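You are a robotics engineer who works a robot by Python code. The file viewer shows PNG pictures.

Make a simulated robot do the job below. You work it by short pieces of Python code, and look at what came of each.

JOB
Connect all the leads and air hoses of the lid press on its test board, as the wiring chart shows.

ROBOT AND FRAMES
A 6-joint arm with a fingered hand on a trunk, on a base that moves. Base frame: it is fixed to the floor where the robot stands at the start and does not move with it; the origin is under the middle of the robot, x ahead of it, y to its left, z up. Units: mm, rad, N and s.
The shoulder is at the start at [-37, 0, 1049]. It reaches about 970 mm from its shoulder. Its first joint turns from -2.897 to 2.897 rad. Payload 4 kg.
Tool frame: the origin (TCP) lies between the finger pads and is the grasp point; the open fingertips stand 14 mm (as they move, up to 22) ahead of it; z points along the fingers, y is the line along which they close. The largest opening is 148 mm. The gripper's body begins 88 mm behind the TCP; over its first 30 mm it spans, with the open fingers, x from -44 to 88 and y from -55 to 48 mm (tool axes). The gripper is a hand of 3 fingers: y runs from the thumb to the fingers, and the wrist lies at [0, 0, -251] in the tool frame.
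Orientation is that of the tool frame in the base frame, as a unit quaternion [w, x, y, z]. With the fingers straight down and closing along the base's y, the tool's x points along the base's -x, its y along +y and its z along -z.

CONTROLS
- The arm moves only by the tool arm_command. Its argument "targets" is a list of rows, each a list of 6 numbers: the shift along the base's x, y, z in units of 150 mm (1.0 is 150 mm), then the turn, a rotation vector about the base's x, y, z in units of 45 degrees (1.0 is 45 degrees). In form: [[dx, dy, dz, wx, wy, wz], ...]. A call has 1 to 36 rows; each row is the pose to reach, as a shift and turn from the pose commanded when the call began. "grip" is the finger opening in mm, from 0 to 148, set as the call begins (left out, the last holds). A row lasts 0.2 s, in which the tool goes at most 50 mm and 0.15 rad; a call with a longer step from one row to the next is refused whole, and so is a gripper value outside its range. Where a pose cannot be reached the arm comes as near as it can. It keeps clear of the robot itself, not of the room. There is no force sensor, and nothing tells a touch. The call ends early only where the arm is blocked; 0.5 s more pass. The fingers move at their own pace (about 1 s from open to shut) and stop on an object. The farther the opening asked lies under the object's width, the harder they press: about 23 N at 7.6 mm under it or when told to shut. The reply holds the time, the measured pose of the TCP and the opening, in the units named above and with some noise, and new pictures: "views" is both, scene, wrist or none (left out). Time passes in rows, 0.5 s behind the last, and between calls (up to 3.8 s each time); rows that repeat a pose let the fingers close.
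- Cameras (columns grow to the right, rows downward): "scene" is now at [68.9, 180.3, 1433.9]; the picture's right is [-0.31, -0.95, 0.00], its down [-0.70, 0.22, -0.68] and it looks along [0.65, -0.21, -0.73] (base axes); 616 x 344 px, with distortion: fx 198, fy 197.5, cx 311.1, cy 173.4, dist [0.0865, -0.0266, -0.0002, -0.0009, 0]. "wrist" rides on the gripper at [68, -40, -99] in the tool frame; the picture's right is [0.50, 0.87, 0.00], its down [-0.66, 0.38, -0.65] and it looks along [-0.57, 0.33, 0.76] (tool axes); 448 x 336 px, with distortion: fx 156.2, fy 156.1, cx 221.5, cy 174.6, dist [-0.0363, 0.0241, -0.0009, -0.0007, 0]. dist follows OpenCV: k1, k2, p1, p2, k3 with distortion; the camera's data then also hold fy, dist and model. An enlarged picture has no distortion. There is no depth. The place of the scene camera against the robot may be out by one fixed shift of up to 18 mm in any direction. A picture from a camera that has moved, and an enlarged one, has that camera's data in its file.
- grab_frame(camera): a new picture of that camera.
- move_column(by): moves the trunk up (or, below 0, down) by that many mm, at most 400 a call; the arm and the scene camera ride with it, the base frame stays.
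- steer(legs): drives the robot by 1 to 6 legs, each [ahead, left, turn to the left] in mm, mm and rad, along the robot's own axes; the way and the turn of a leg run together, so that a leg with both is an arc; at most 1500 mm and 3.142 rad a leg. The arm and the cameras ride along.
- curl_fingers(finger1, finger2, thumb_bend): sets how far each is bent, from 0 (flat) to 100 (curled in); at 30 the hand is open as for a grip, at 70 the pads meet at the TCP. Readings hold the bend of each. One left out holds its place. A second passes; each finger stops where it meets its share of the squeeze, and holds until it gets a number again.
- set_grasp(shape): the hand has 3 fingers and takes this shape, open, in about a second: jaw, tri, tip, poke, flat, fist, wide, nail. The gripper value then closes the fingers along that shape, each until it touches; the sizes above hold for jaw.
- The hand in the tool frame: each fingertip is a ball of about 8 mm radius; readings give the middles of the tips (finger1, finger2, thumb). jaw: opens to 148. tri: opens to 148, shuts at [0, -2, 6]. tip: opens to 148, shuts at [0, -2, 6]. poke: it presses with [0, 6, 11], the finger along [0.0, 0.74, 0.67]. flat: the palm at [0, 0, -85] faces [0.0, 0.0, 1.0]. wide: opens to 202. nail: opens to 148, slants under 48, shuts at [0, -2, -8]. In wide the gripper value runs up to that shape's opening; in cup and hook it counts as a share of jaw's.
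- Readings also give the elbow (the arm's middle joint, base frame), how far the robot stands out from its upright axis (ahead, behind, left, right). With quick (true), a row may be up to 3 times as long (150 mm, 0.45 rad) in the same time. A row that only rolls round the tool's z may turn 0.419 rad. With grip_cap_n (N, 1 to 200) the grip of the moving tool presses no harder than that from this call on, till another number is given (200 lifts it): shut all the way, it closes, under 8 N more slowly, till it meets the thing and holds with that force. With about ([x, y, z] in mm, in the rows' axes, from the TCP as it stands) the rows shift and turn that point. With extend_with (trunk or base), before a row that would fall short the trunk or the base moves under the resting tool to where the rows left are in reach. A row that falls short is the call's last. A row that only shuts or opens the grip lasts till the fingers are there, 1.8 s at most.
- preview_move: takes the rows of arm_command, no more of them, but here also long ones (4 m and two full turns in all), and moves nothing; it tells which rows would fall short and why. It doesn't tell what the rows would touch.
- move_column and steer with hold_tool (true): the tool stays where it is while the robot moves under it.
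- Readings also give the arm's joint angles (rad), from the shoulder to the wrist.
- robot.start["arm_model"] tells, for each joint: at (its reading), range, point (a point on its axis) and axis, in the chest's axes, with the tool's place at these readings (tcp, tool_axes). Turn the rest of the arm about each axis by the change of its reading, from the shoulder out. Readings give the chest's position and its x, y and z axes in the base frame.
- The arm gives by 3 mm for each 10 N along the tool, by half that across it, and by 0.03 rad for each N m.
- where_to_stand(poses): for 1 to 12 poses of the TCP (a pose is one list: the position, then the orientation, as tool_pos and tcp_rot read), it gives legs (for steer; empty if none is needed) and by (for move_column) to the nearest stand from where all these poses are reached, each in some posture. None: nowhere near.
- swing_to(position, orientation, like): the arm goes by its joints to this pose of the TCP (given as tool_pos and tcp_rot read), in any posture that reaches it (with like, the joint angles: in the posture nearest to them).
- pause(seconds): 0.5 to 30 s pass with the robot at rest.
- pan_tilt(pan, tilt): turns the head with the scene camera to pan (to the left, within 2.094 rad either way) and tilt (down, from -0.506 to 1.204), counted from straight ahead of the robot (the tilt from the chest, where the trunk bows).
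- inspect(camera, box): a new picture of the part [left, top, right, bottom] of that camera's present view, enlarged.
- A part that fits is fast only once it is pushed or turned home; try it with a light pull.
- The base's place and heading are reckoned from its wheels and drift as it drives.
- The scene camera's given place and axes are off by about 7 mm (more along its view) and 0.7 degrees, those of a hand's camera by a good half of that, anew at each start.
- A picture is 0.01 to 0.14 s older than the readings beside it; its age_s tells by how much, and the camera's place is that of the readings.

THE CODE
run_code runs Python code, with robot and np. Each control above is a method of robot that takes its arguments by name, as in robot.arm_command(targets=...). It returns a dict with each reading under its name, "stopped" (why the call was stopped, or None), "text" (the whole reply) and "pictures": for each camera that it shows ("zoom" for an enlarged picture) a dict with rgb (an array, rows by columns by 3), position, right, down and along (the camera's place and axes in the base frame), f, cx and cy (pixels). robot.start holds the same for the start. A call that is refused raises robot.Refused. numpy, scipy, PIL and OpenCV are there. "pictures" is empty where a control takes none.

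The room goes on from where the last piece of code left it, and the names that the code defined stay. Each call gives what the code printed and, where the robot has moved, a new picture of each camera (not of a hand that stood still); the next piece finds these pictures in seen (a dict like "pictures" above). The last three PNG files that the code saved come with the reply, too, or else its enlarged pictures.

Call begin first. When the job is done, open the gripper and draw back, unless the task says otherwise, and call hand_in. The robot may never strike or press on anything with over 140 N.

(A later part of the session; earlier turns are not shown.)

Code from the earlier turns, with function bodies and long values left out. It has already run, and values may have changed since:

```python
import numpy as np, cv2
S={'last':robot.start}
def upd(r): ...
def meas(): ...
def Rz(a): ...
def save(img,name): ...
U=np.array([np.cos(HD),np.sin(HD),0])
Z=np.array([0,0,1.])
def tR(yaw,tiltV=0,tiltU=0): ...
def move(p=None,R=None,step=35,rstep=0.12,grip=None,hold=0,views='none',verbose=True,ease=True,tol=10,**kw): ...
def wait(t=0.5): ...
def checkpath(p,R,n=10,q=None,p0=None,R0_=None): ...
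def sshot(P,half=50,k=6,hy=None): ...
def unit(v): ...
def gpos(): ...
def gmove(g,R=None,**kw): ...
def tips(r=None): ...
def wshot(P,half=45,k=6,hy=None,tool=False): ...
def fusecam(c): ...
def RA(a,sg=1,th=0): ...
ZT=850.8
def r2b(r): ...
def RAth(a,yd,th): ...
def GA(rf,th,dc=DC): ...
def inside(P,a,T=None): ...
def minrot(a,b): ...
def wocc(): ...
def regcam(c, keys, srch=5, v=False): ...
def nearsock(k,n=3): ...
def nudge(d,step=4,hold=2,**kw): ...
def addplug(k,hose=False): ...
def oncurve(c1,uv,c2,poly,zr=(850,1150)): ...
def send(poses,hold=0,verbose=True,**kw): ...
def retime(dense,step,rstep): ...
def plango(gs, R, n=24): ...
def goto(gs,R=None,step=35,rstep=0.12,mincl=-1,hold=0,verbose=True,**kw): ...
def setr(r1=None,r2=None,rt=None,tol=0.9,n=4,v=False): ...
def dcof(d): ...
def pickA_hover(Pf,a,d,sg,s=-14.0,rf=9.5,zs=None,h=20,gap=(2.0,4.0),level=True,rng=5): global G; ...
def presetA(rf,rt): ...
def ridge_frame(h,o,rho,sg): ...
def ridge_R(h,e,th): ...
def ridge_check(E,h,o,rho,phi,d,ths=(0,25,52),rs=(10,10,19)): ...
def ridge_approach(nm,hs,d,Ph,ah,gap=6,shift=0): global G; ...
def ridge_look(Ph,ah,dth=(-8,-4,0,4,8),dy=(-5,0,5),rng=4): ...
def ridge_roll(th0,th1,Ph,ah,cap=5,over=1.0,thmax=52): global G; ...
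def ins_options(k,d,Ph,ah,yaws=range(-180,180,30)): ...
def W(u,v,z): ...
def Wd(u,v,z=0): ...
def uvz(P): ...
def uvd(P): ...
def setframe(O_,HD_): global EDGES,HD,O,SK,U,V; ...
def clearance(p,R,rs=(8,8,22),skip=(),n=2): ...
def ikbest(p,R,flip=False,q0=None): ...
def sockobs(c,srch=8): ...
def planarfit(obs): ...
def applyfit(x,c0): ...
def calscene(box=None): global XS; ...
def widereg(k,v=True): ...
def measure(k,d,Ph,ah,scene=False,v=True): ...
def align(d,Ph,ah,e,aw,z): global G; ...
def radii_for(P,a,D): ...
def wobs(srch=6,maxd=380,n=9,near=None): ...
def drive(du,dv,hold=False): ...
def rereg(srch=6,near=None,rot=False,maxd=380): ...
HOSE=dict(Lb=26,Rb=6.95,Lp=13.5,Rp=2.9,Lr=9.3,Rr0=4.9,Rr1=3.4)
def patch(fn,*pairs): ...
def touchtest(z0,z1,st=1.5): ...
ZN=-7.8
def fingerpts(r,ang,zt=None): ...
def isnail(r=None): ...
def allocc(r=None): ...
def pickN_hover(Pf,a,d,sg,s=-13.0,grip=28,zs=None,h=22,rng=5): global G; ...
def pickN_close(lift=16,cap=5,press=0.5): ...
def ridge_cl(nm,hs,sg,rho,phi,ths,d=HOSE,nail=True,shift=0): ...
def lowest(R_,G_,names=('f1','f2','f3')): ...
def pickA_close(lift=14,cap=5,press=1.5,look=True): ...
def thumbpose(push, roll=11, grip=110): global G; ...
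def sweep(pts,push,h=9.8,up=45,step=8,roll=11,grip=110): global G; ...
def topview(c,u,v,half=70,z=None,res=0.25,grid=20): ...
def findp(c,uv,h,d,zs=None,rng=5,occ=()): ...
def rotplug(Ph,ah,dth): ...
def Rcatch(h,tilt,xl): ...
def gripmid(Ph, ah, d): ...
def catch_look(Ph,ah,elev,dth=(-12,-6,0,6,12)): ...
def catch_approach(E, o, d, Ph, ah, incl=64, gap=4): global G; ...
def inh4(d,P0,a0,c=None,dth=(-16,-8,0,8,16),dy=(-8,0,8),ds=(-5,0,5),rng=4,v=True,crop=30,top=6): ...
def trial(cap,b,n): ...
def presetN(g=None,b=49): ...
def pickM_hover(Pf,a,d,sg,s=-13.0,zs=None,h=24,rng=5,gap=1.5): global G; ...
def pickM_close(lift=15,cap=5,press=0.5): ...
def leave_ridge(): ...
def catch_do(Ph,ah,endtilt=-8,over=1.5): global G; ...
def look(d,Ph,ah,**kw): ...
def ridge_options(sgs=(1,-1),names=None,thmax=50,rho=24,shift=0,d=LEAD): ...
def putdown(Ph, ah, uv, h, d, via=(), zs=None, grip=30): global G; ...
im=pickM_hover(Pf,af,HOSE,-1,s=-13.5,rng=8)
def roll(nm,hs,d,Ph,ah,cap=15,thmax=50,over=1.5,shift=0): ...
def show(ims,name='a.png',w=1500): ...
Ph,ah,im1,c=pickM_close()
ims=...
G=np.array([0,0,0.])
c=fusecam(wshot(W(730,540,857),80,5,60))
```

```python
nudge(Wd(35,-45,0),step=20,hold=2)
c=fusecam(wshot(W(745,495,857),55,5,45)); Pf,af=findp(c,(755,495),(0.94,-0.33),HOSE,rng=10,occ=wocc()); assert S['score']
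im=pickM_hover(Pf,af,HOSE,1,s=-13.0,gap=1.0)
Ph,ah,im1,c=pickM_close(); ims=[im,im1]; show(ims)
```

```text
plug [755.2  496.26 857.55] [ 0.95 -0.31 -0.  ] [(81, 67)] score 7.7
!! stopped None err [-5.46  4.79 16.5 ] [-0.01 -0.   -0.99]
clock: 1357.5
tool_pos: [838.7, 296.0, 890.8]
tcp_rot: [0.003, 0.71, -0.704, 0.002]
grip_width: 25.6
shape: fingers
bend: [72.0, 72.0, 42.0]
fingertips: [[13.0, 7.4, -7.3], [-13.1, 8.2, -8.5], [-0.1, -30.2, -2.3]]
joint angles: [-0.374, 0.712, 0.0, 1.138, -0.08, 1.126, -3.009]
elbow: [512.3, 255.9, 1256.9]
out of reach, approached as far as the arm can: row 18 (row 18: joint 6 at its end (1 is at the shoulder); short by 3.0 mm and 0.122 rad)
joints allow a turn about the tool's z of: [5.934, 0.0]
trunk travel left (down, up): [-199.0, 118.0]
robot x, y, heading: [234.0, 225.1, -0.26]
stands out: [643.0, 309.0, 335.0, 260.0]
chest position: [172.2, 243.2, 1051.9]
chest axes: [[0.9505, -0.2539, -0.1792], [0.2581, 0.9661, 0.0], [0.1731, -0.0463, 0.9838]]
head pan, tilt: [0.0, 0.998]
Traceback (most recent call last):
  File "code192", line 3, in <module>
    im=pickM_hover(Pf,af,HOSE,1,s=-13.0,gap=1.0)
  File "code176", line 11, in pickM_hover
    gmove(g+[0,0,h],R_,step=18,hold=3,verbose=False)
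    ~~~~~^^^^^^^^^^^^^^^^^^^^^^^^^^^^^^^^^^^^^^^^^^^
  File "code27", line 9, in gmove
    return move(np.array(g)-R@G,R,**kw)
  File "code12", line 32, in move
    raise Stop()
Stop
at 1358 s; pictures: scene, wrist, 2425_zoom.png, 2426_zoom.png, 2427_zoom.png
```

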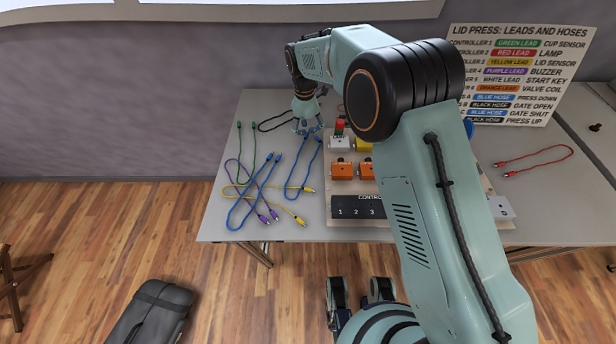

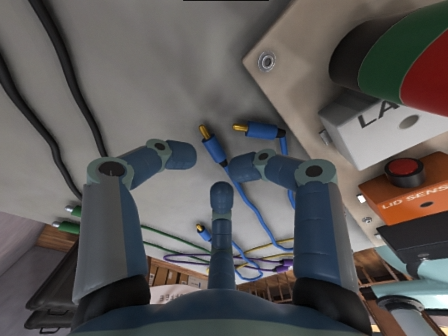

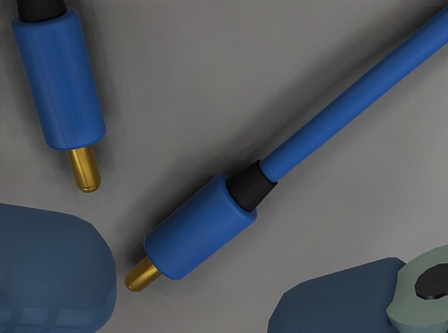

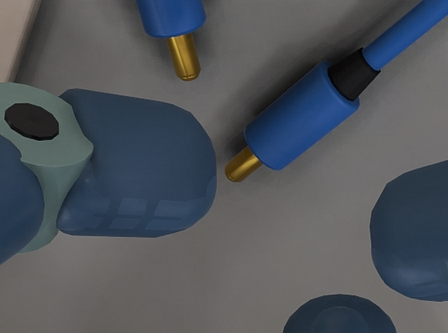

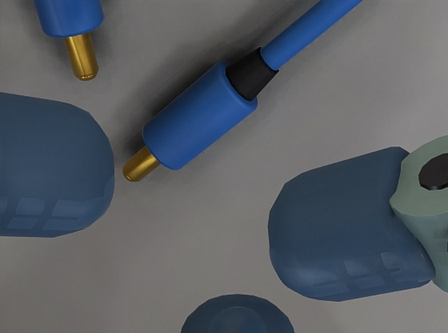

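```python
patch(pickM_hover,("if gpos()[2]>g[2]+75 or","if Rot.from_matrix(R_@S['R'].T).magnitude()>0.4 or gpos()[2]>g[2]+75 or"))
im=pickM_hover(Pf,af,HOSE,1,s=-13.0,gap=1.0)
Ph,ah,im1,c=pickM_close(); ims=[im,im1]; show(ims)
```

```text
Traceback (most recent call last):
  File "code193", line 2, in <module>
    im=pickM_hover(Pf,af,HOSE,1,s=-13.0,gap=1.0)
  File "code89", line 56, in goto
    dense,worst,cl=plango(gs,R); assert cl[0]>=mincl,('clearance',cl)
                   ~~~~~~^^^^^^
  File "code89", line 51, in plango
    qn,e,m=ik(p_,R_,q); assert e<2e-3 and m>0.01 and np.abs(qn-q).max()<0.6,('path fails',uvz(p_),qn,e,m); q=qn; worst=min(worst,m)
                               ^^^^^^^^^^^^^^^^^^^^^^^^^^^^^^^^^^^^^^^^^^^^
AssertionError: ('path fails', array([734.53, 497.78, 890.8 ]), array([-0.37,  0.71,  0.  ,  1.13, -0.08,  1.13, -3.01]), np.float64(1.910200446180972e-15), np.float64(-0.0069106138603829415))
at 1358 s; pictures: none, as the robot has not moved
```

```python
Ra=Rz(-0.4)@S['R']; q,e,m,j=checkpath(S['p']+[0,0,20],Ra); Rb_=Rz(0.4)@S['R']; q2,e2,m2,j2=checkpath(S['p']+[0,0,20],Rb_); print(q[6],q2[6])
move(S['p']+[0,0,20],Ra if q[6]>q2[6] else Rb_,verbose=False)
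im=pickM_hover(Pf,af,HOSE,1,s=-13.0,gap=1.0)
Ph,ah,im1,c=pickM_close(); ims=[im,im1]; show(ims)
```

```text
-2.6115736044105136 -3.4097002241348897
plug [752.65 496.92 857.65] [ 0.96 -0.28 -0.  ] [(79, 74)] score 8.3
hover corr [-4.13 -0.37  0.  ] zerr -1.6 clear [(25.0, 'board', 'f1'), (55.7, 'tower', 'body')]
down [[13.0, 7.4, -7.3], [-13.1, 8.2, -8.5], [-0.8, -30.2, -4.7]] [1.88 0.09 0.7 ]
shut [[6.4, 5.0, -9.1], [-7.2, 5.0, -10.4], [0.0, -20.1, -8.1]] [ 1.61  0.59 -1.  ] tip h [7.07 8.39 6.18]
up [[6.4, 5.0, -9.1], [-7.2, 5.0, -10.4], [0.0, -20.1, -8.1]]
P [11.7 -7.  -6.4] a [ 1.   -0.    0.04] th 3 s [ -5.5 -19.1 -11.8] perp [-2.5 -3.2 -1.2] D [12.3 12.4 13.2] in [12.1 -1.9  2.2] [(45, 41)] sc 6.6
at 1376 s; pictures: scene, wrist, a.png
```

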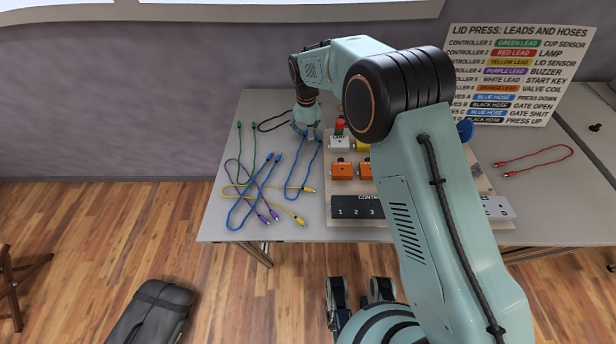

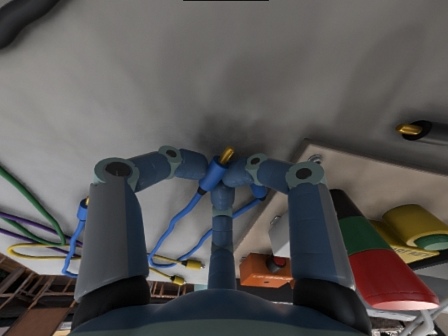

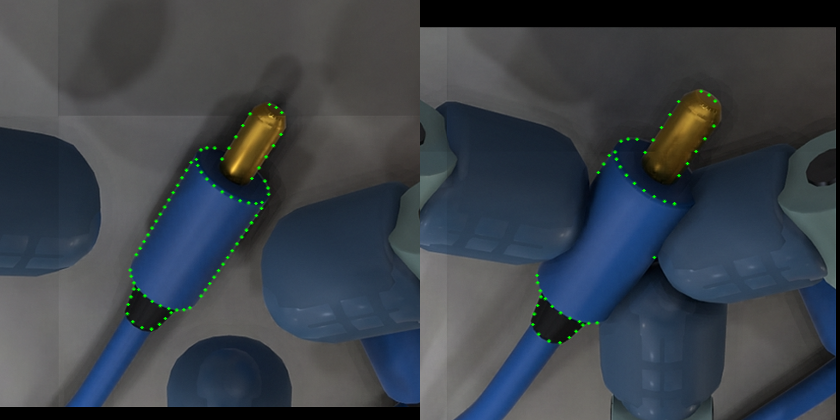

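```python
def pickM_close(lift=15,cap=5,press=0.5,req=15.5):
    k=S['pk']; g=k['g']; R_=RA(k['a'],S['sg']); d=k['d']; yd=R_[:,1]
    gmove(np.r_[g[:2],gpos()[2]],R_,step=10,verbose=False)
    r=gmove(g+[0,0,6.0],step=6,hold=1,verbose=False); print('down',r['fingertips'],meas()[0]-S['p'])
    p=g-yd*(k['gap']-0.3)-[0,0,press]-R_@G
    r=send([(p,R_)],hold=4,verbose=False,grip=req,grip_cap_n=cap); print('stage1',r['fingertips'],r['grip_width'])
    r=move(grip=4,hold=3,verbose=False); print('shut',r['fingertips'],meas()[0]-S['p'],'tip h',(tips()[:,2]-k['zs']).round(1))
    r=move(p+[0,0,lift],step=6,verbose=False); print('up',r['fingertips'])
    T=np.array(r['fingertips']); ah=np.array([S['sg'],0,0.]); Ph=(T[0]+T[1])/4+T[2]/2-k['s']*ah
    return inh4(d,Ph,ah,dth=(-6,0,6),dy=(-5,0,5),ds=(0,),top=3)
Pf,af=putdown(Ph,ah,(735,555),(1,0),HOSE,grip=34); presetN(11,b=53)
im=pickM_hover(Pf,af,HOSE,-1,s=-13.5,rng=8,gap=1.0)
Ph,ah,im1,c=pickM_close(); show([im,im1])
```

```text
preset [[11.9, 5.4, -8.4], [-12.0, 5.9, -7.9], [0.5, -27.9, -2.1]]
plug [741.72 554.76 857.65] [ 1.   -0.04 -0.  ] [(76, 63)] score 7.6
hover corr [6.11 1.78 0.  ] zerr -0.0 clear [(60.1, 'board', 'f3'), (74.2, 'lamp', 'f3')]
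down [[11.9, 7.2, -8.6], [-12.0, 5.9, -7.9], [0.0, -30.5, -4.3]] [ 0.07 -0.91  0.  ]
stage1 [[10.2, 6.7, -8.5], [-10.6, 7.3, -8.6], [-0.2, -20.5, -7.6]] 15.7
shut [[10.2, 6.7, -8.5], [-9.4, 5.7, -9.3], [-0.4, -19.0, -7.7]] [ 0.68  0.36 -1.6 ] tip h [5.9 6.7 5.2]
up [[8.7, 5.8, -9.4], [-8.7, 7.0, -10.0], [-0.4, -19.0, -7.7]]
P [-15.7  -5.5  -6.1] a [-0.99 -0.02 -0.1 ] th -6 s [-24.2  -6.8 -14.7] perp [-5.7 -4.5 -3.1] D [12.1 13.1 14.2] in [10.9  4.6 -3.9] [(39, 31)] sc 4.7
at 1402 s; pictures: scene, wrist, a.png
```

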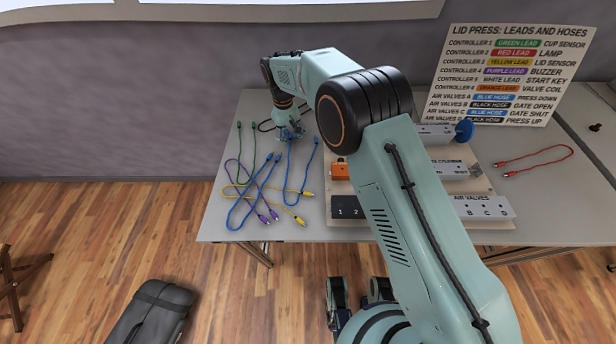

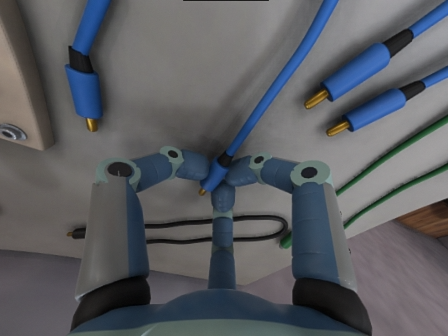

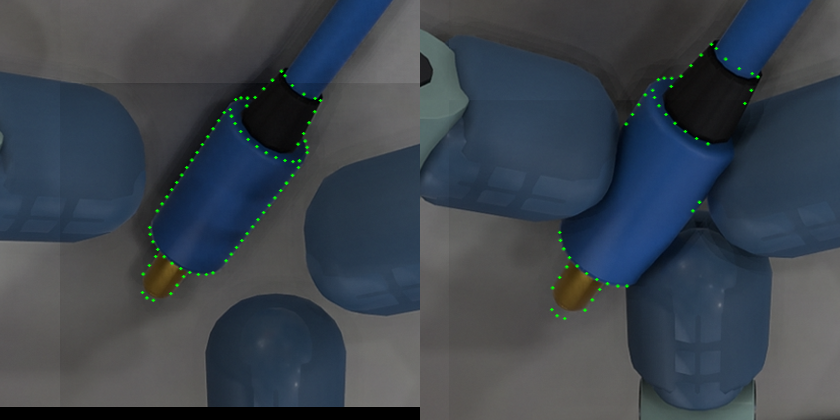

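```python
def roll(nm,hs,d,Ph,ah,cap=9,thmax=50,over=0.5,shift=0):
    Ph,ah,im0=ridge_approach(nm,hs,d,Ph,ah,shift=shift); ims=[im0]; S['ok']=False
    if S['score']>3.8:
        Ph,ah,im1=ridge_roll(0,26,Ph,ah,cap=5,thmax=thmax,over=over); ims.append(im1)
        if S['score']>3.3:
            Ph,ah,im2=ridge_roll(26,thmax,Ph,ah,cap=5,thmax=thmax,over=over); ims.append(im2); print('   give',meas()[0]-S['p'])
            S['ok']=S['score']>3.5 and S['th']>25
    return Ph,ah,ims
Ph,ah,ims=roll('lampL',-1,HOSE,Ph,ah); show(ims)
```

```text
at [764.3 241.5 895.6] err [ 1.25 -1.3  -1.52] rerr [ 0. -0. -0.] grip 15.3 t 1408.2
P [-14.1  -6.7  -7.6] a [-0.99 -0.06 -0.1 ] th -6 s [-23.1  -6.7 -12.9] perp [-5.5 -3.9 -1.5] D [13.9 11.8 13.1] in [ 5.   3.5 -2.8] [(47, 45)] sc 6.2
   axis vs seat: along normal 4.9, across 0.7; axis err n 4.3 deg, across 5.4 deg [[8.7, 7.4, -10.7], [-7.7, 4.8, -10.8], [-0.4, -19.0, -7.7]]
P [-16.3  -6.8   0.5] a [-0.93 -0.13  0.35] th 21 s [-27.3 -12.6 -17.1] perp [-4.3 -6.8 -2.8] D [11.4 13.1 15. ] in [ 9.  -3.7  5. ] [(34, 29)] sc 5.5
   axis vs seat: along normal -2.3, across -2.4; axis err n 2.3 deg, across 9.0 deg [[6.1, 7.3, -12.7], [-8.4, 6.0, -9.8], [0.4, -19.1, -8.9]]
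P [-10.9  -7.9  -1.2] a [-0.68 -0.1   0.73] th 47 s [-21.1  -9.4 -12.1] perp [ 6.6 -4.   3.1] D [13.6 13.6 12.9] in [12.5  4.9  0.3] [(49, 42)] sc 5.8
   axis vs seat: along normal -1.3, across 2.0; axis err n 0.3 deg, across 6.5 deg [[7.4, 6.0, -11.3], [-8.4, 6.0, -9.8], [0.4, -19.1, -8.9]]
   give [ 0.01 -0.89 -1.64]
at 1413 s; pictures: scene, wrist, a.png
```

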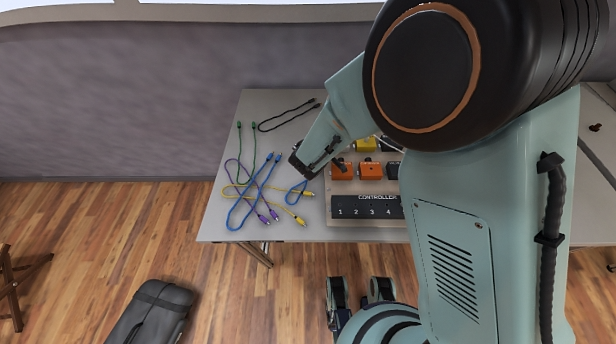

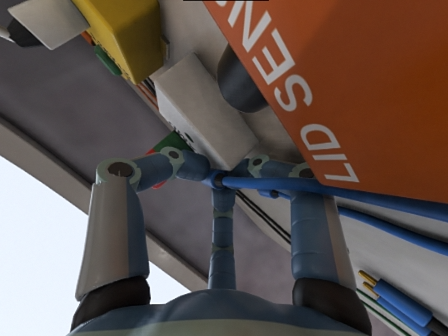

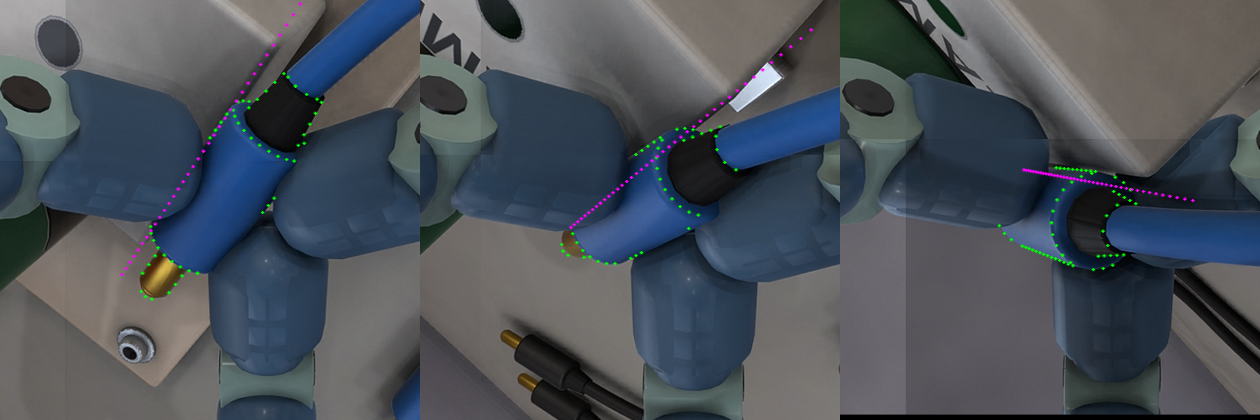

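```python
def catch_do(Ph,ah,endtilt=-8,over=1.0):
    global G
    k=S['ck']; d=k['d']; hz2=max(k['hz'],-k['s']+4); g1=k['E']+k['o']*(d['Rp']-0.5); t1=min(k['tilt'],18)
    gmove(g1+k['o']*3+(k['hz']+hz2)/2*Z,Rcatch(k['h'],t1,k['xl']),step=3,rstep=0.07,hold=1,verbose=False)
    Ph,ah,im1=catch_look(Ph,ah,76-t1); ims=[im1]; S['ok']=False
    if S['score']>3.5 and S['th']>42:
        k['s']=gripmid(Ph,ah,d); G=Ph+k['s']*ah; hz2=max(hz2,-k['s']+3); g2=k['E']+k['o']*(d['Rp']-over)+hz2*Z
        gmove(g2,Rcatch(k['h'],endtilt,k['xl']),step=2,rstep=0.07,hold=1,verbose=False)
        Ph,ah,im2=catch_look(Ph,ah,84); ims.append(im2); S['ok']=S['score']>3.5 and S['th']>70
    return Ph,ah,ims
nudge(S['rg']['nrm']*12,step=6,hold=0); gmove(gpos()+Wd(-25,6,16),Rcatch(U,-10,unit(ah*[1,1,0])),step=18,rstep=0.14,verbose=False)
catch_approach(W(652.7,404,894.5),-U,HOSE,Ph,ah,incl=60,gap=6)
Ph,ah,ims=catch_do(Ph,ah); show(ims)
```

```text
catch: s -13.7 tilt 13 height 16.2 tip depth 7.4 (4.5, 'lamp', 'f2')
P [-7.1 -6.3  3.1] a [-0.42 -0.04  0.91] th 65 s [-17.6 -11.3 -11.7] perp [ 7.7 -5.2  1.9] D [13.4 13.9 12.5] in [12.   4.8  1.5] [(38, 33)] sc 4.9
   elev 65 [[7.1, 5.3, -9.3], [-7.3, 6.9, -9.0], [-0.3, -18.3, -7.1]] give [ 1.34 -1.42 -0.49]
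P [ 0.6 -4.8  6.4] a [-0.01 -0.04  1.  ] th 90 s [-15.1 -16.7 -13.3] perp [ 7.8 -7.7 -0.9] D [14.1 12.1 12.8] in [10.4  3.4  4.6] [(49, 43)] sc 5.9
   elev 88 [[8.5, 7.6, -8.1], [-7.0, 5.2, -9.9], [-0.2, -17.0, -7.4]] give [ 0.71  0.3  -0.85]
at 1426 s; pictures: scene, wrist, a.png
```

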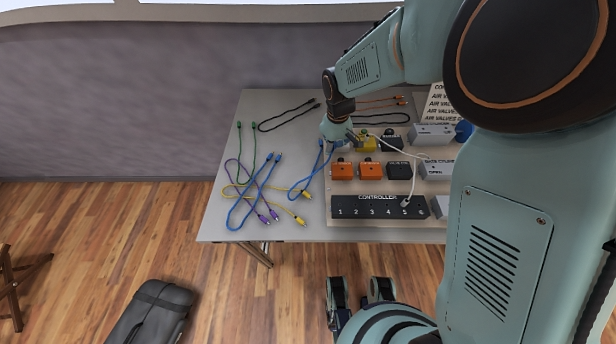

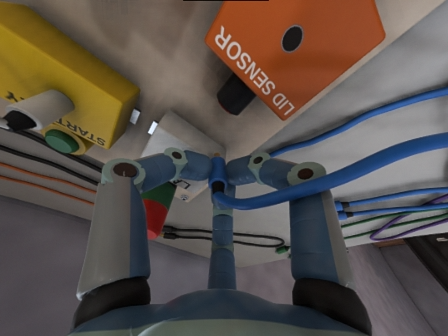

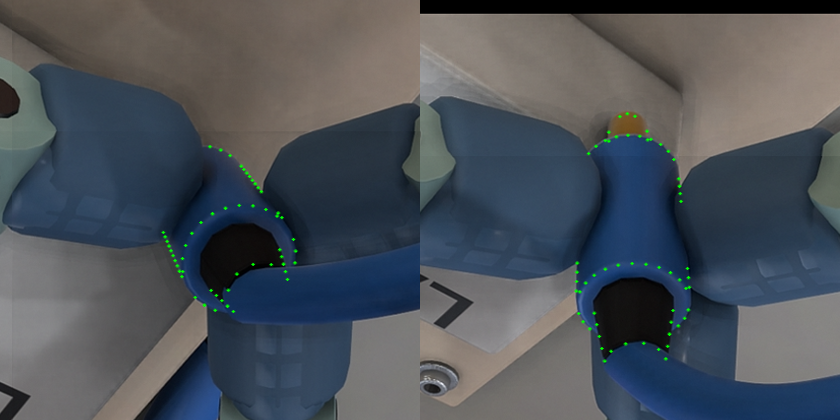

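```python
r=move(grip=0,grip_cap_n=14,hold=6,verbose=False); print(r['fingertips'])
nudge(S['ck']['o']*3+[0,0,25],step=8,hold=1)
Ph,ah,im1=look(HOSE,Ph,ah); wait(4); Ph,ah,im2=look(HOSE,Ph,ah,dth=(-6,0,6),ds=(0,),top=3); show([im1,im2])
```

```text
[[7.6, 8.0, -8.4], [-5.5, 5.3, -9.5], [0.0, -17.5, -8.0]]
P [ 0.5 -4.8  6.8] a [-0.06 -0.06  1.  ] th 87 s [-15.7 -16.5 -13. ] perp [ 5.  -7.  -1.6] D [12.7 11.5 13.7] in [10.4  1.9  4.7] [(47, 39)] sc 6.0
   tips [[6.4, 7.8, -7.9], [-5.5, 5.3, -9.5], [-0.3, -17.6, -7.0]]
P [-0.2 -4.7  6.9] a [-0.19 -0.04  0.98] th 79 s [-16.3 -15.5 -13.1] perp [ 3.7 -8.3 -2.7] D [12.4 12.5 13.7] in [10.8  0.7  5.8] [(45, 39)] sc 5.3
   tips [[6.4, 7.8, -7.9], [-5.5, 5.3, -9.5], [-0.3, -17.6, -7.0]]
at 1435 s; pictures: scene, wrist, a.png
```

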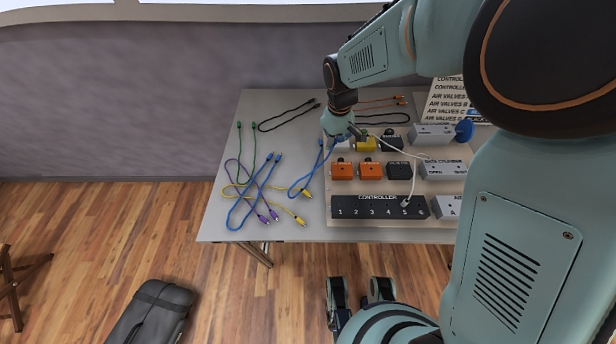

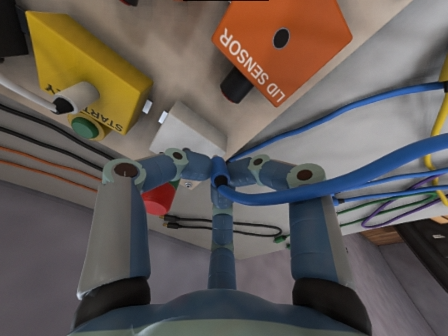

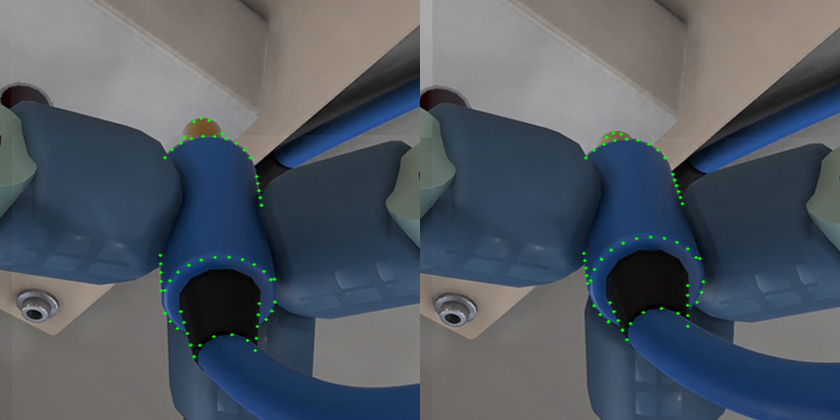

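```python
k=S['ck']; d=HOSE; G=Ph-15*ah; R_=Rcatch(k['h'],-3,k['xl'])
gmove(k['E']+k['o']*9+17*Z,R_,step=10,verbose=False,grip_cap_n=6); gmove(k['E']+k['o']*0.3+15.3*Z,step=3,hold=1,verbose=False); print(S['last']['fingertips'],S['last']['grip_width'],uvd(meas()[0]-S['p']))
Ph,ah,im1=look(HOSE,*rotplug(Ph,ah,8),dth=(-6,0,6),ds=(0,),top=3)
g=S['p']+S['R']@(Ph+((ZN-0.5-Ph[2])/ah[2])*ah); G=np.array([0,0,ZN-0.5]); req=max(13.2,S['last']['grip_width']+3.3); print('req',req)
if S['score']>4 and S['th']>80:
    r=send([(g-R_@G,R_)],hold=2,verbose=False,grip=req,grip_cap_n=14); print(r['fingertips'])
    r=move(grip=0,hold=4,verbose=False); print(r['fingertips'])
    Ph,ah,im2=look(HOSE,np.array([0,0,Ph[2]]),np.array([0,0,1.])); show([im1,im2])
else: show([im1])
```

```text
[[6.3, 4.1, -7.2], [-6.4, 2.6, -7.2], [-0.3, -8.9, -6.8]] 0.1 [ 0.85 -1.17 -1.8 ]
P [ 4.9 -4.5  3.4] a [0.08 0.07 0.99] th 95 s [ -9.8 -11.  -10.9] perp [  2.2 -10.4  -4.4] D [ 9.6 13.1  5.7] in [ 9.  -2.3  5.6] [(26, 21)] sc 1.0
   tips [[6.3, 4.1, -7.2], [-6.4, 2.6, -7.2], [-0.3, -8.9, -6.8]]
req 13.2
at 1439 s; pictures: scene, wrist, a.png
```

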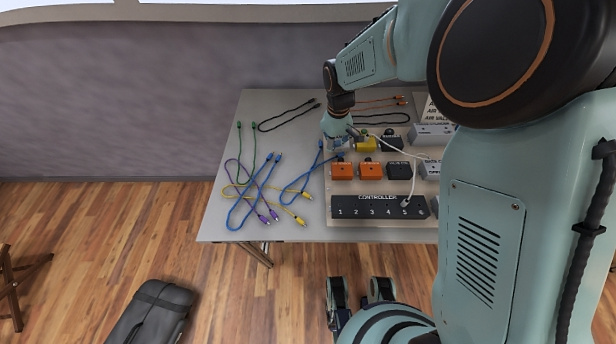

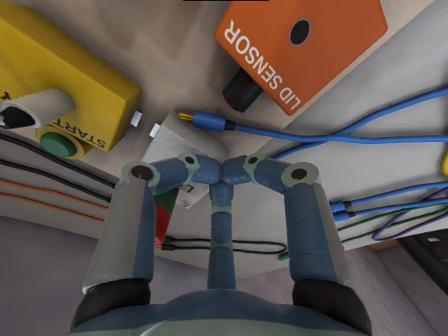

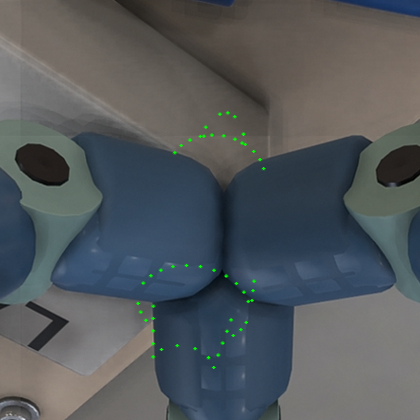

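```python
G=np.zeros(3); nudge([0,0,30],step=15,hold=0,grip=44,grip_cap_n=200)
goto([W(660,470,945)],tR(-60),hold=2)
c1=fusecam(wshot(W(610,450,865),95,4,70)); save(topview(c1,620,450,half=90,z=868,res=0.3),'a.png')
goto([W(600,450,945)],tR(-150),hold=2)
c2=fusecam(wshot(W(610,450,865),95,4,70)); save(topview(c2,620,450,half=90,z=868,res=0.3),'b.png')
```

```text
at [660. 470. 945.] err [ 1.85 -1.57  0.  ] grip 46.3 q [-0.38  0.44  0.    1.49 -0.08  1.05 -0.37]
at [600. 450. 945.] err [ 0.67 -1.26 -0.4 ] grip 46.3 q [-0.38  0.28  0.    1.75 -0.08  0.94  1.21]
at 1446 s; pictures: scene, wrist, a.png, b.png
```

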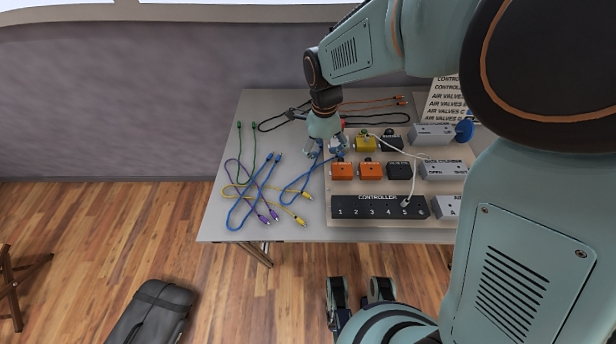

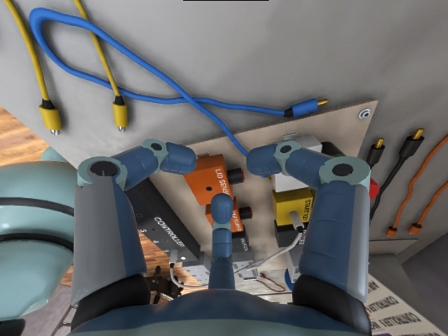

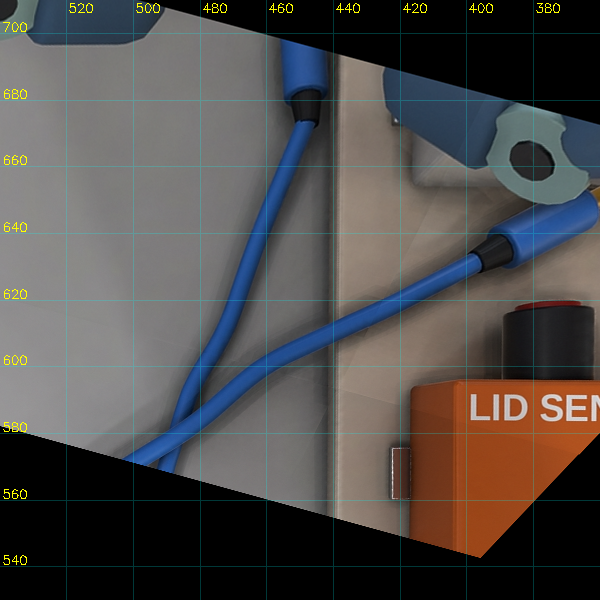

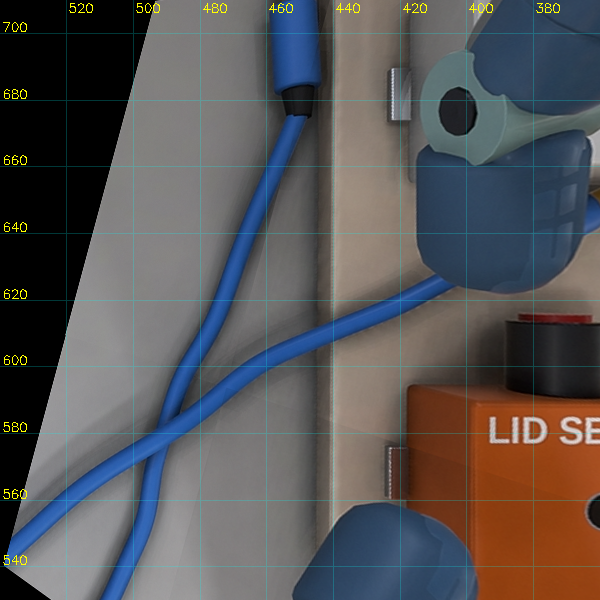

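```python
def cordpinch(P,h,sg,cap=7,grip=18,hover=45):
    global G
    if isnail() or S['last']['shape']!='jaw': upd(robot.set_grasp(shape='jaw'))
    move(grip=grip,hold=3,verbose=False,grip_cap_n=200); G=np.array([0,-2.0,6.]); R_=RA(h,sg); S['sg']=sg
    cl=clearance(P-R_@G,R_,(grip/2+7.5,)*3); print(cl); assert cl[0][0]>-0.8
    goto([np.r_[gpos()[:2],max(gpos()[2],P[2]+hover)],P+[0,0,hover]],R_,verbose=False); gmove(P,step=9,hold=2,verbose=False); print('give',meas()[0]-S['p'])
    r=move(grip=0,grip_cap_n=cap,hold=5,verbose=False); print(r['fingertips'],r['grip_width'])
h=unit(Wd(0.5,-0.87,0)); cordpinch(W(599,463.5,866.5),h,-1)
c=wshot(np.array([0,0,6.]),45,5,40,tool=True); save(c['rgb'],'a.png')
gmove(gpos()-h*25+[0,0,8],step=8,verbose=False); gmove(gpos()-h*55+[0,0,6],step=12,hold=1,verbose=False)
cs=sshot(W(600,500,865),45,5,38); save(cs['rgb'],'b.png')
```

```text
[(7.5, 'table', 'f1'), (10.1, 'board', 'f2')]
give [-0.24 -1.49 -0.2 ]
[[9.3, 5.6, 8.3], [-10.1, 7.2, 8.2], [0.0, -7.3, 8.1]] 0.0
at 1462 s; pictures: scene, wrist, a.png, b.png
```

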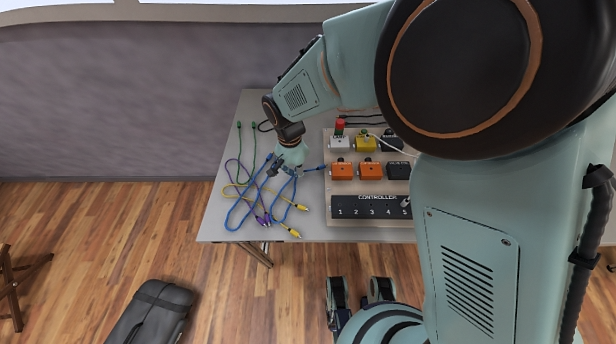

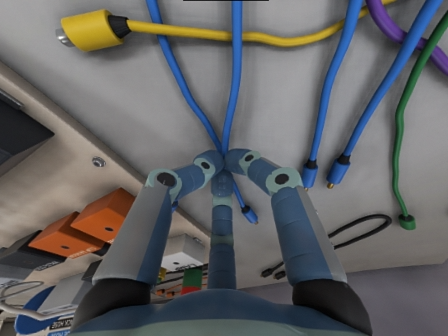

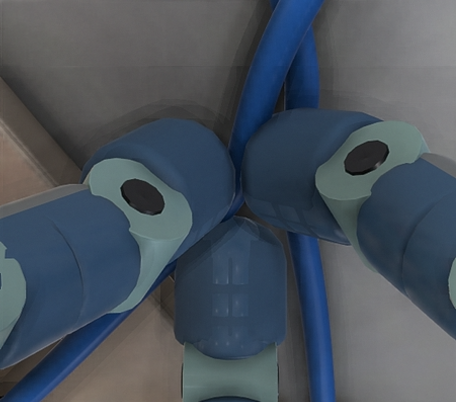

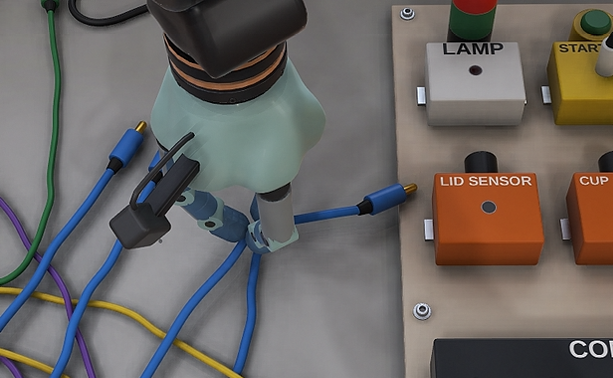

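```python
gmove(gpos()+[0,0,18],step=9,verbose=False)
gmove(W(620,540,895),RA(Wd(0.95,0.3,0),-1),step=12,rstep=0.1,verbose=False); gmove(W(635,540,ZT+14),step=10,hold=1,verbose=False)
cs=sshot(W(580,540,865),60,5,50); save(cs['rgb'],'b.png')
```

```text
at 1469 s; pictures: scene, wrist, b.png
```

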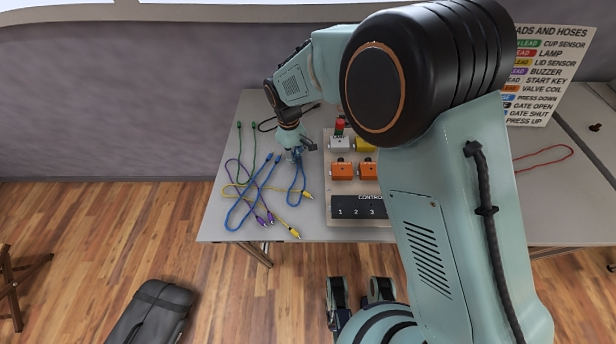

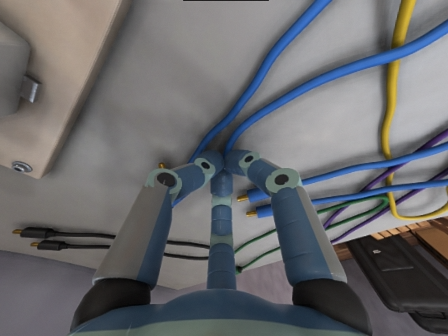

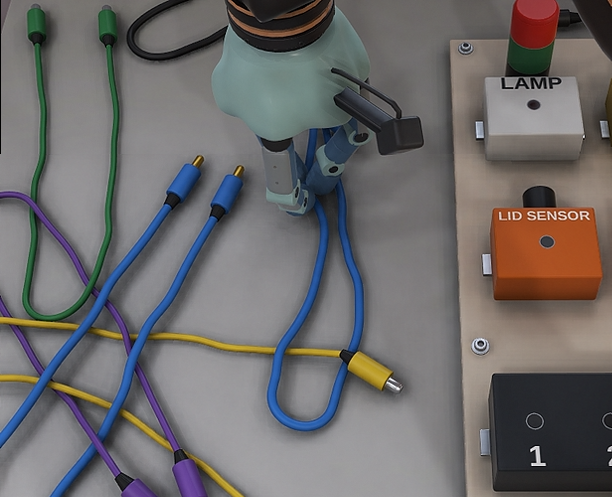

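```python
gmove(W(650,558,ZT+16),RA(Wd(0.8,0.6,0),-1),step=10,verbose=False); gmove(gpos()-[0,0,5],step=5,verbose=False)
move(grip=30,hold=3,verbose=False); nudge([0,0,50],step=15,hold=0)
G=np.zeros(3); goto([W(715,535,925)],tR(-20),verbose=False); presetN(11,b=53)
c=fusecam(wshot(W(700,530,857),90,4,70)); save(topview(c,705,530,half=85,res=0.3),'b.png')
```

```text
preset [[12.3, 6.7, -7.7], [-11.0, 6.8, -8.1], [0.5, -29.0, -1.8]]
at 1486 s; pictures: scene, wrist, b.png
```

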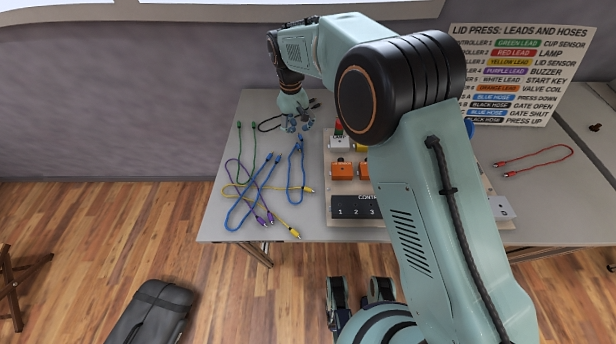

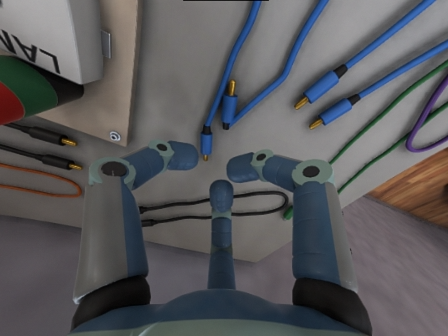

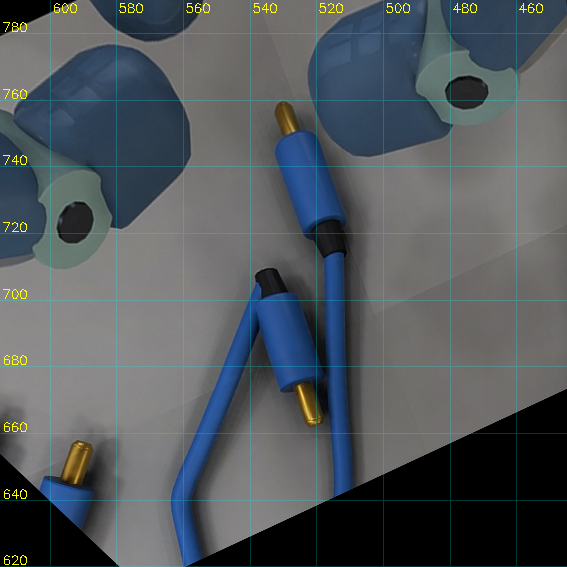

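```python
Pf,af=findp(c,(748,527),(0.95,0.3),HOSE,occ=wocc())
im=pickM_hover(Pf,af,HOSE,1,s=-13.0,gap=1.0)
Ph,ah,im1,c=pickM_close(); assert S['score']>4
Pf,af=putdown(Ph,ah,(775,515),(1,0),HOSE,grip=34); presetN(11,b=53)
im=pickM_hover(Pf,af,HOSE,-1,s=-13.0,rng=8,gap=1.0); show([im1,im])
```

```text
plug [746.11 526.21 857.55] [0.94 0.34 0.  ] [(81, 71)] score 7.9
plug [744.68 525.09 857.65] [0.94 0.34 0.  ] [(81, 72)] score 7.7
hover corr [-2.69 -0.08  0.  ] zerr -2.0 clear [(36.3, 'board', 'f2'), (46.5, 'lamp', 'f2')]
down [[12.3, 6.7, -7.7], [-11.0, 6.8, -8.1], [-0.1, -29.1, -4.3]] [ 0.46 -1.06 -1.5 ]
stage1 [[9.7, 7.2, -8.8], [-10.0, 6.6, -8.9], [0.3, -18.8, -8.9]] 15.7
shut [[9.9, 7.0, -9.1], [-9.7, 6.3, -10.5], [0.3, -18.8, -8.9]] [ 0.62 -1.06 -0.7 ] tip h [7.4 8.7 7.3]
up [[8.5, 6.2, -9.6], [-9.1, 6.3, -9.5], [0.2, -19.3, -8.3]]
P [12.5 -5.6 -6.3] a [ 1.   -0.    0.01] th 1 s [ -4.  -21.6 -12.3] perp [-3.3 -3.  -1.9] D [12.2 12.2 13.9] in [12.2  2.6 -2.5] [(44, 42)] sc 6.5
preset [[11.5, 6.3, -8.3], [-11.5, 6.2, -8.4], [0.0, -28.9, -2.9]]
plug [778.88 513.52 857.65] [ 1.   -0.03  0.  ] [(78, 68)] score 7.8
hover corr [ 2.99 -0.18  0.  ] zerr -0.3 clear [(26.9, 'board', 'f3'), (55.1, 'tower', 'f3')]
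at 1519 s; pictures: scene, wrist, a.png
```

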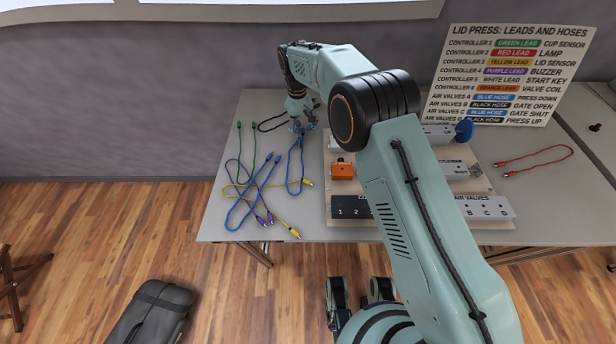

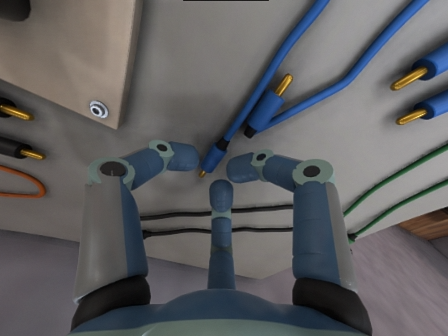

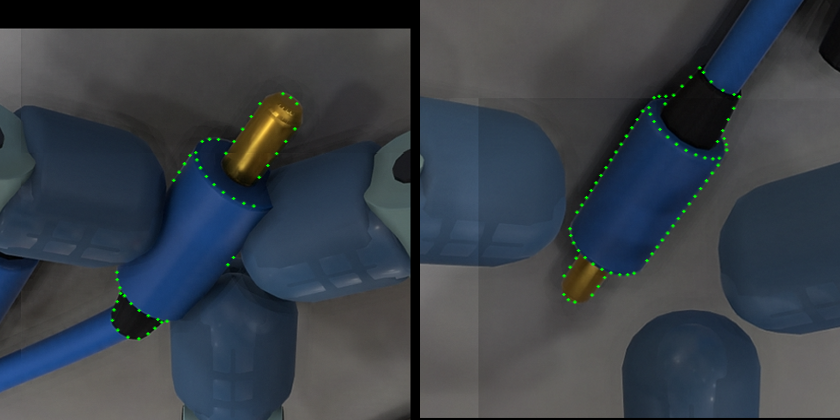

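```python
def tocatch(E,o,d,Ph,ah):
    k=S['rg']; nudge(k['nrm']*12,step=6,hold=0); gmove(gpos()+k['o']*6-k['h']*15+[0,0,16],Rcatch(k['h'],-10,unit(ah*[1,1,0])),step=18,rstep=0.14,verbose=False)
    catch_approach(E,o,d,Ph,ah,incl=max(58,np.degrees(np.arcsin(ah[2]))+10),gap=6)
    return catch_do(Ph,ah)
def recentre(d,Ph,ah,cap=14,drop=2.2):
    global G
    R_=S['R']; zt=np.mean([t[2] for t in S['last']['fingertips']]); g=S['p']+R_@(Ph+((zt-Ph[2])/ah[2])*ah); G=np.array([0,0,zt]); req=max(13.2,S['last']['grip_width']+3.3)
    face=(meas()[0]+R_@Ph)[2]-S['ck']['E'][2]; dz=np.clip(face-0.3,0,4); print('   req %.1f face %.1f'%(req,face))
    nudge([0,0,-dz],step=4,hold=0); g=g-[0,0,dz]
    r=send([(g-R_@G,R_)],hold=1,verbose=False,grip=req,grip_cap_n=cap); print('   open',r['fingertips'])
    r=move(grip=0,hold=4,verbose=False); print('   shut',r['fingertips'])
    return look(d,np.array([0,0,Ph[2]]),np.array([0,0,1.]))
Ph,ah,im1,c=pickM_close(); ims=[im1]; assert S['score']>4
Ph,ah,i2=roll('lampL',-1,HOSE,Ph,ah); ims+=i2[-1:]
if S['ok']:
    Ph,ah,i2=tocatch(W(652.7,404,894.5),-U,HOSE,Ph,ah); ims+=i2
    if S['ok']:
        Ph,ah,im=recentre(HOSE,Ph,ah); ims.append(im)
show(ims,w=1700)
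```

```text
down [[11.5, 6.3, -8.3], [-11.5, 6.2, -8.4], [0.3, -27.9, -2.7]] [-0.24 -2.43  0.5 ]
stage1 [[12.4, 9.4, -8.4], [-14.6, 9.1, -8.0], [0.0, -15.9, -7.5]] 16.9
shut [[11.0, 8.1, -8.7], [-12.4, 8.4, -9.3], [0.3, -17.1, -8.4]] [ 0.16 -2.06  1.7 ] tip h [ 9.4 10.   9.2]
up [[10.7, 7.6, -9.1], [-10.7, 7.9, -8.9], [0.3, -17.1, -8.4]]
P [-14.   -4.   -5.2] a [-1.   -0.   -0.03] th -2 s [-24.6  -3.2 -14.1] perp [-4.7 -3.8 -3.6] D [12.3 12.4 13.7] in [12.3  4.2 -3.7] [(43, 41)] sc 6.3
at [764.3 241.7 896.3] err [ 0.44  0.33 -1.2 ] rerr [-0.01  0.   -0.  ] grip 14.4 t 1531.8
P [-14.   -4.4  -5.5] a [-1.   -0.04 -0.04] th -2 s [-25.   -3.6 -13.7] perp [-4.7 -3.5 -3.5] D [12.  12.7 13.6] in [11.1  4.1 -3.5] [(43, 40)] sc 6.1
   axis vs seat: along normal 6.1, across -1.3; axis err n 1.6 deg, across 2.9 deg [[10.7, 7.6, -9.1], [-10.7, 7.9, -8.9], [0.3, -17.1, -8.4]]
P [-15.4  -4.3   0.9] a [-0.94 -0.03  0.35] th 20 s [-25.7  -8.7 -17.5] perp [-3.3 -8.1 -3.3] D [12.  14.4 13.7] in [11.2 -3.3  5.7] [(35, 30)] sc 5.4
   axis vs seat: along normal -1.6, across 0.2; axis err n 4.8 deg, across 3.8 deg [[7.2, 8.0, -10.9], [-10.4, 7.8, -9.6], [0.3, -17.1, -8.4]]
P [-8.9 -5.6  2.2] a [-0.65 -0.    0.76] th 49 s [-20.9  -8.2 -14. ] perp [ 4.2 -9.2  0. ] D [13.8 16.4 11.6] in [13.2  1.9  4. ] [(49, 41)] sc 6.5
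   axis vs seat: along normal -2.2, across 4.1; axis err n 0.4 deg, across 0.3 deg [[7.9, 7.6, -10.9], [-10.5, 8.0, -10.0], [0.3, -17.1, -8.4]]
   give [1.23 0.21 0.37]
catch: s -14.3 tilt 10 height 16.8 tip depth 7.1 (6.7, 'lamp', 'f2')
P [-2.7 -6.8  3.9] a [-0.25  0.06  0.97] th 76 s [-15.  -11.5 -13.5] perp [  8.1 -10.4  -0.2] D [16.3 17.   6. ] in [13.9  2.1  2.9] [(23, 18)] sc 2.6
   elev 75 [[9.0, 6.5, -9.3], [-9.7, 6.0, -10.5], [0.4, -13.6, -8.8]] give [-0.57 -2.04  0.04]
at 1548 s; pictures: scene, wrist, a.png
```

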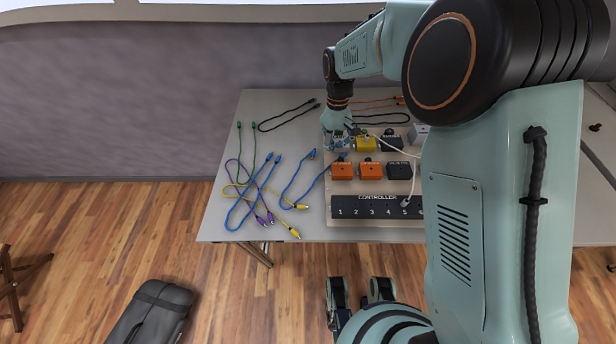

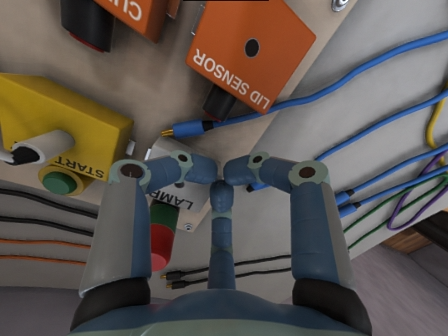

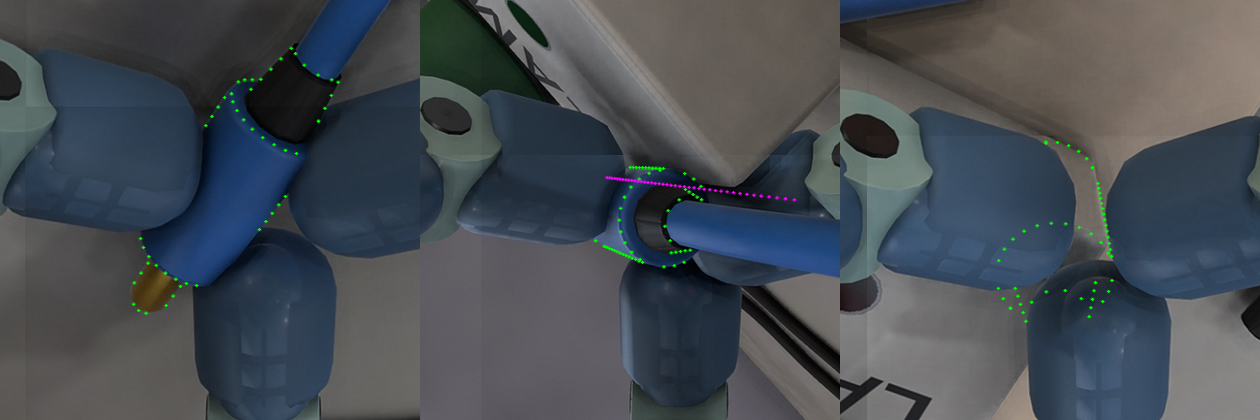

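```python
G=np.zeros(3); nudge([0,0,30],step=15,hold=0,grip=44,grip_cap_n=200)
goto([W(650,450,945)],tR(-60),hold=2)
c1=fusecam(wshot(W(610,430,865),95,4,70)); save(topview(c1,610,430,half=80,z=868,res=0.3),'a.png')
cs=sshot(W(580,510,865),60,5,50); save(cs['rgb'],'b.png')
```

```text
at [650. 450. 945.] err [ 0.93  0.11 -0.9 ] grip 42.5 q [-0.35  0.39  0.    1.56 -0.07  1.02 -0.4 ]
at 1552 s; pictures: scene, wrist, a.png, b.png
```

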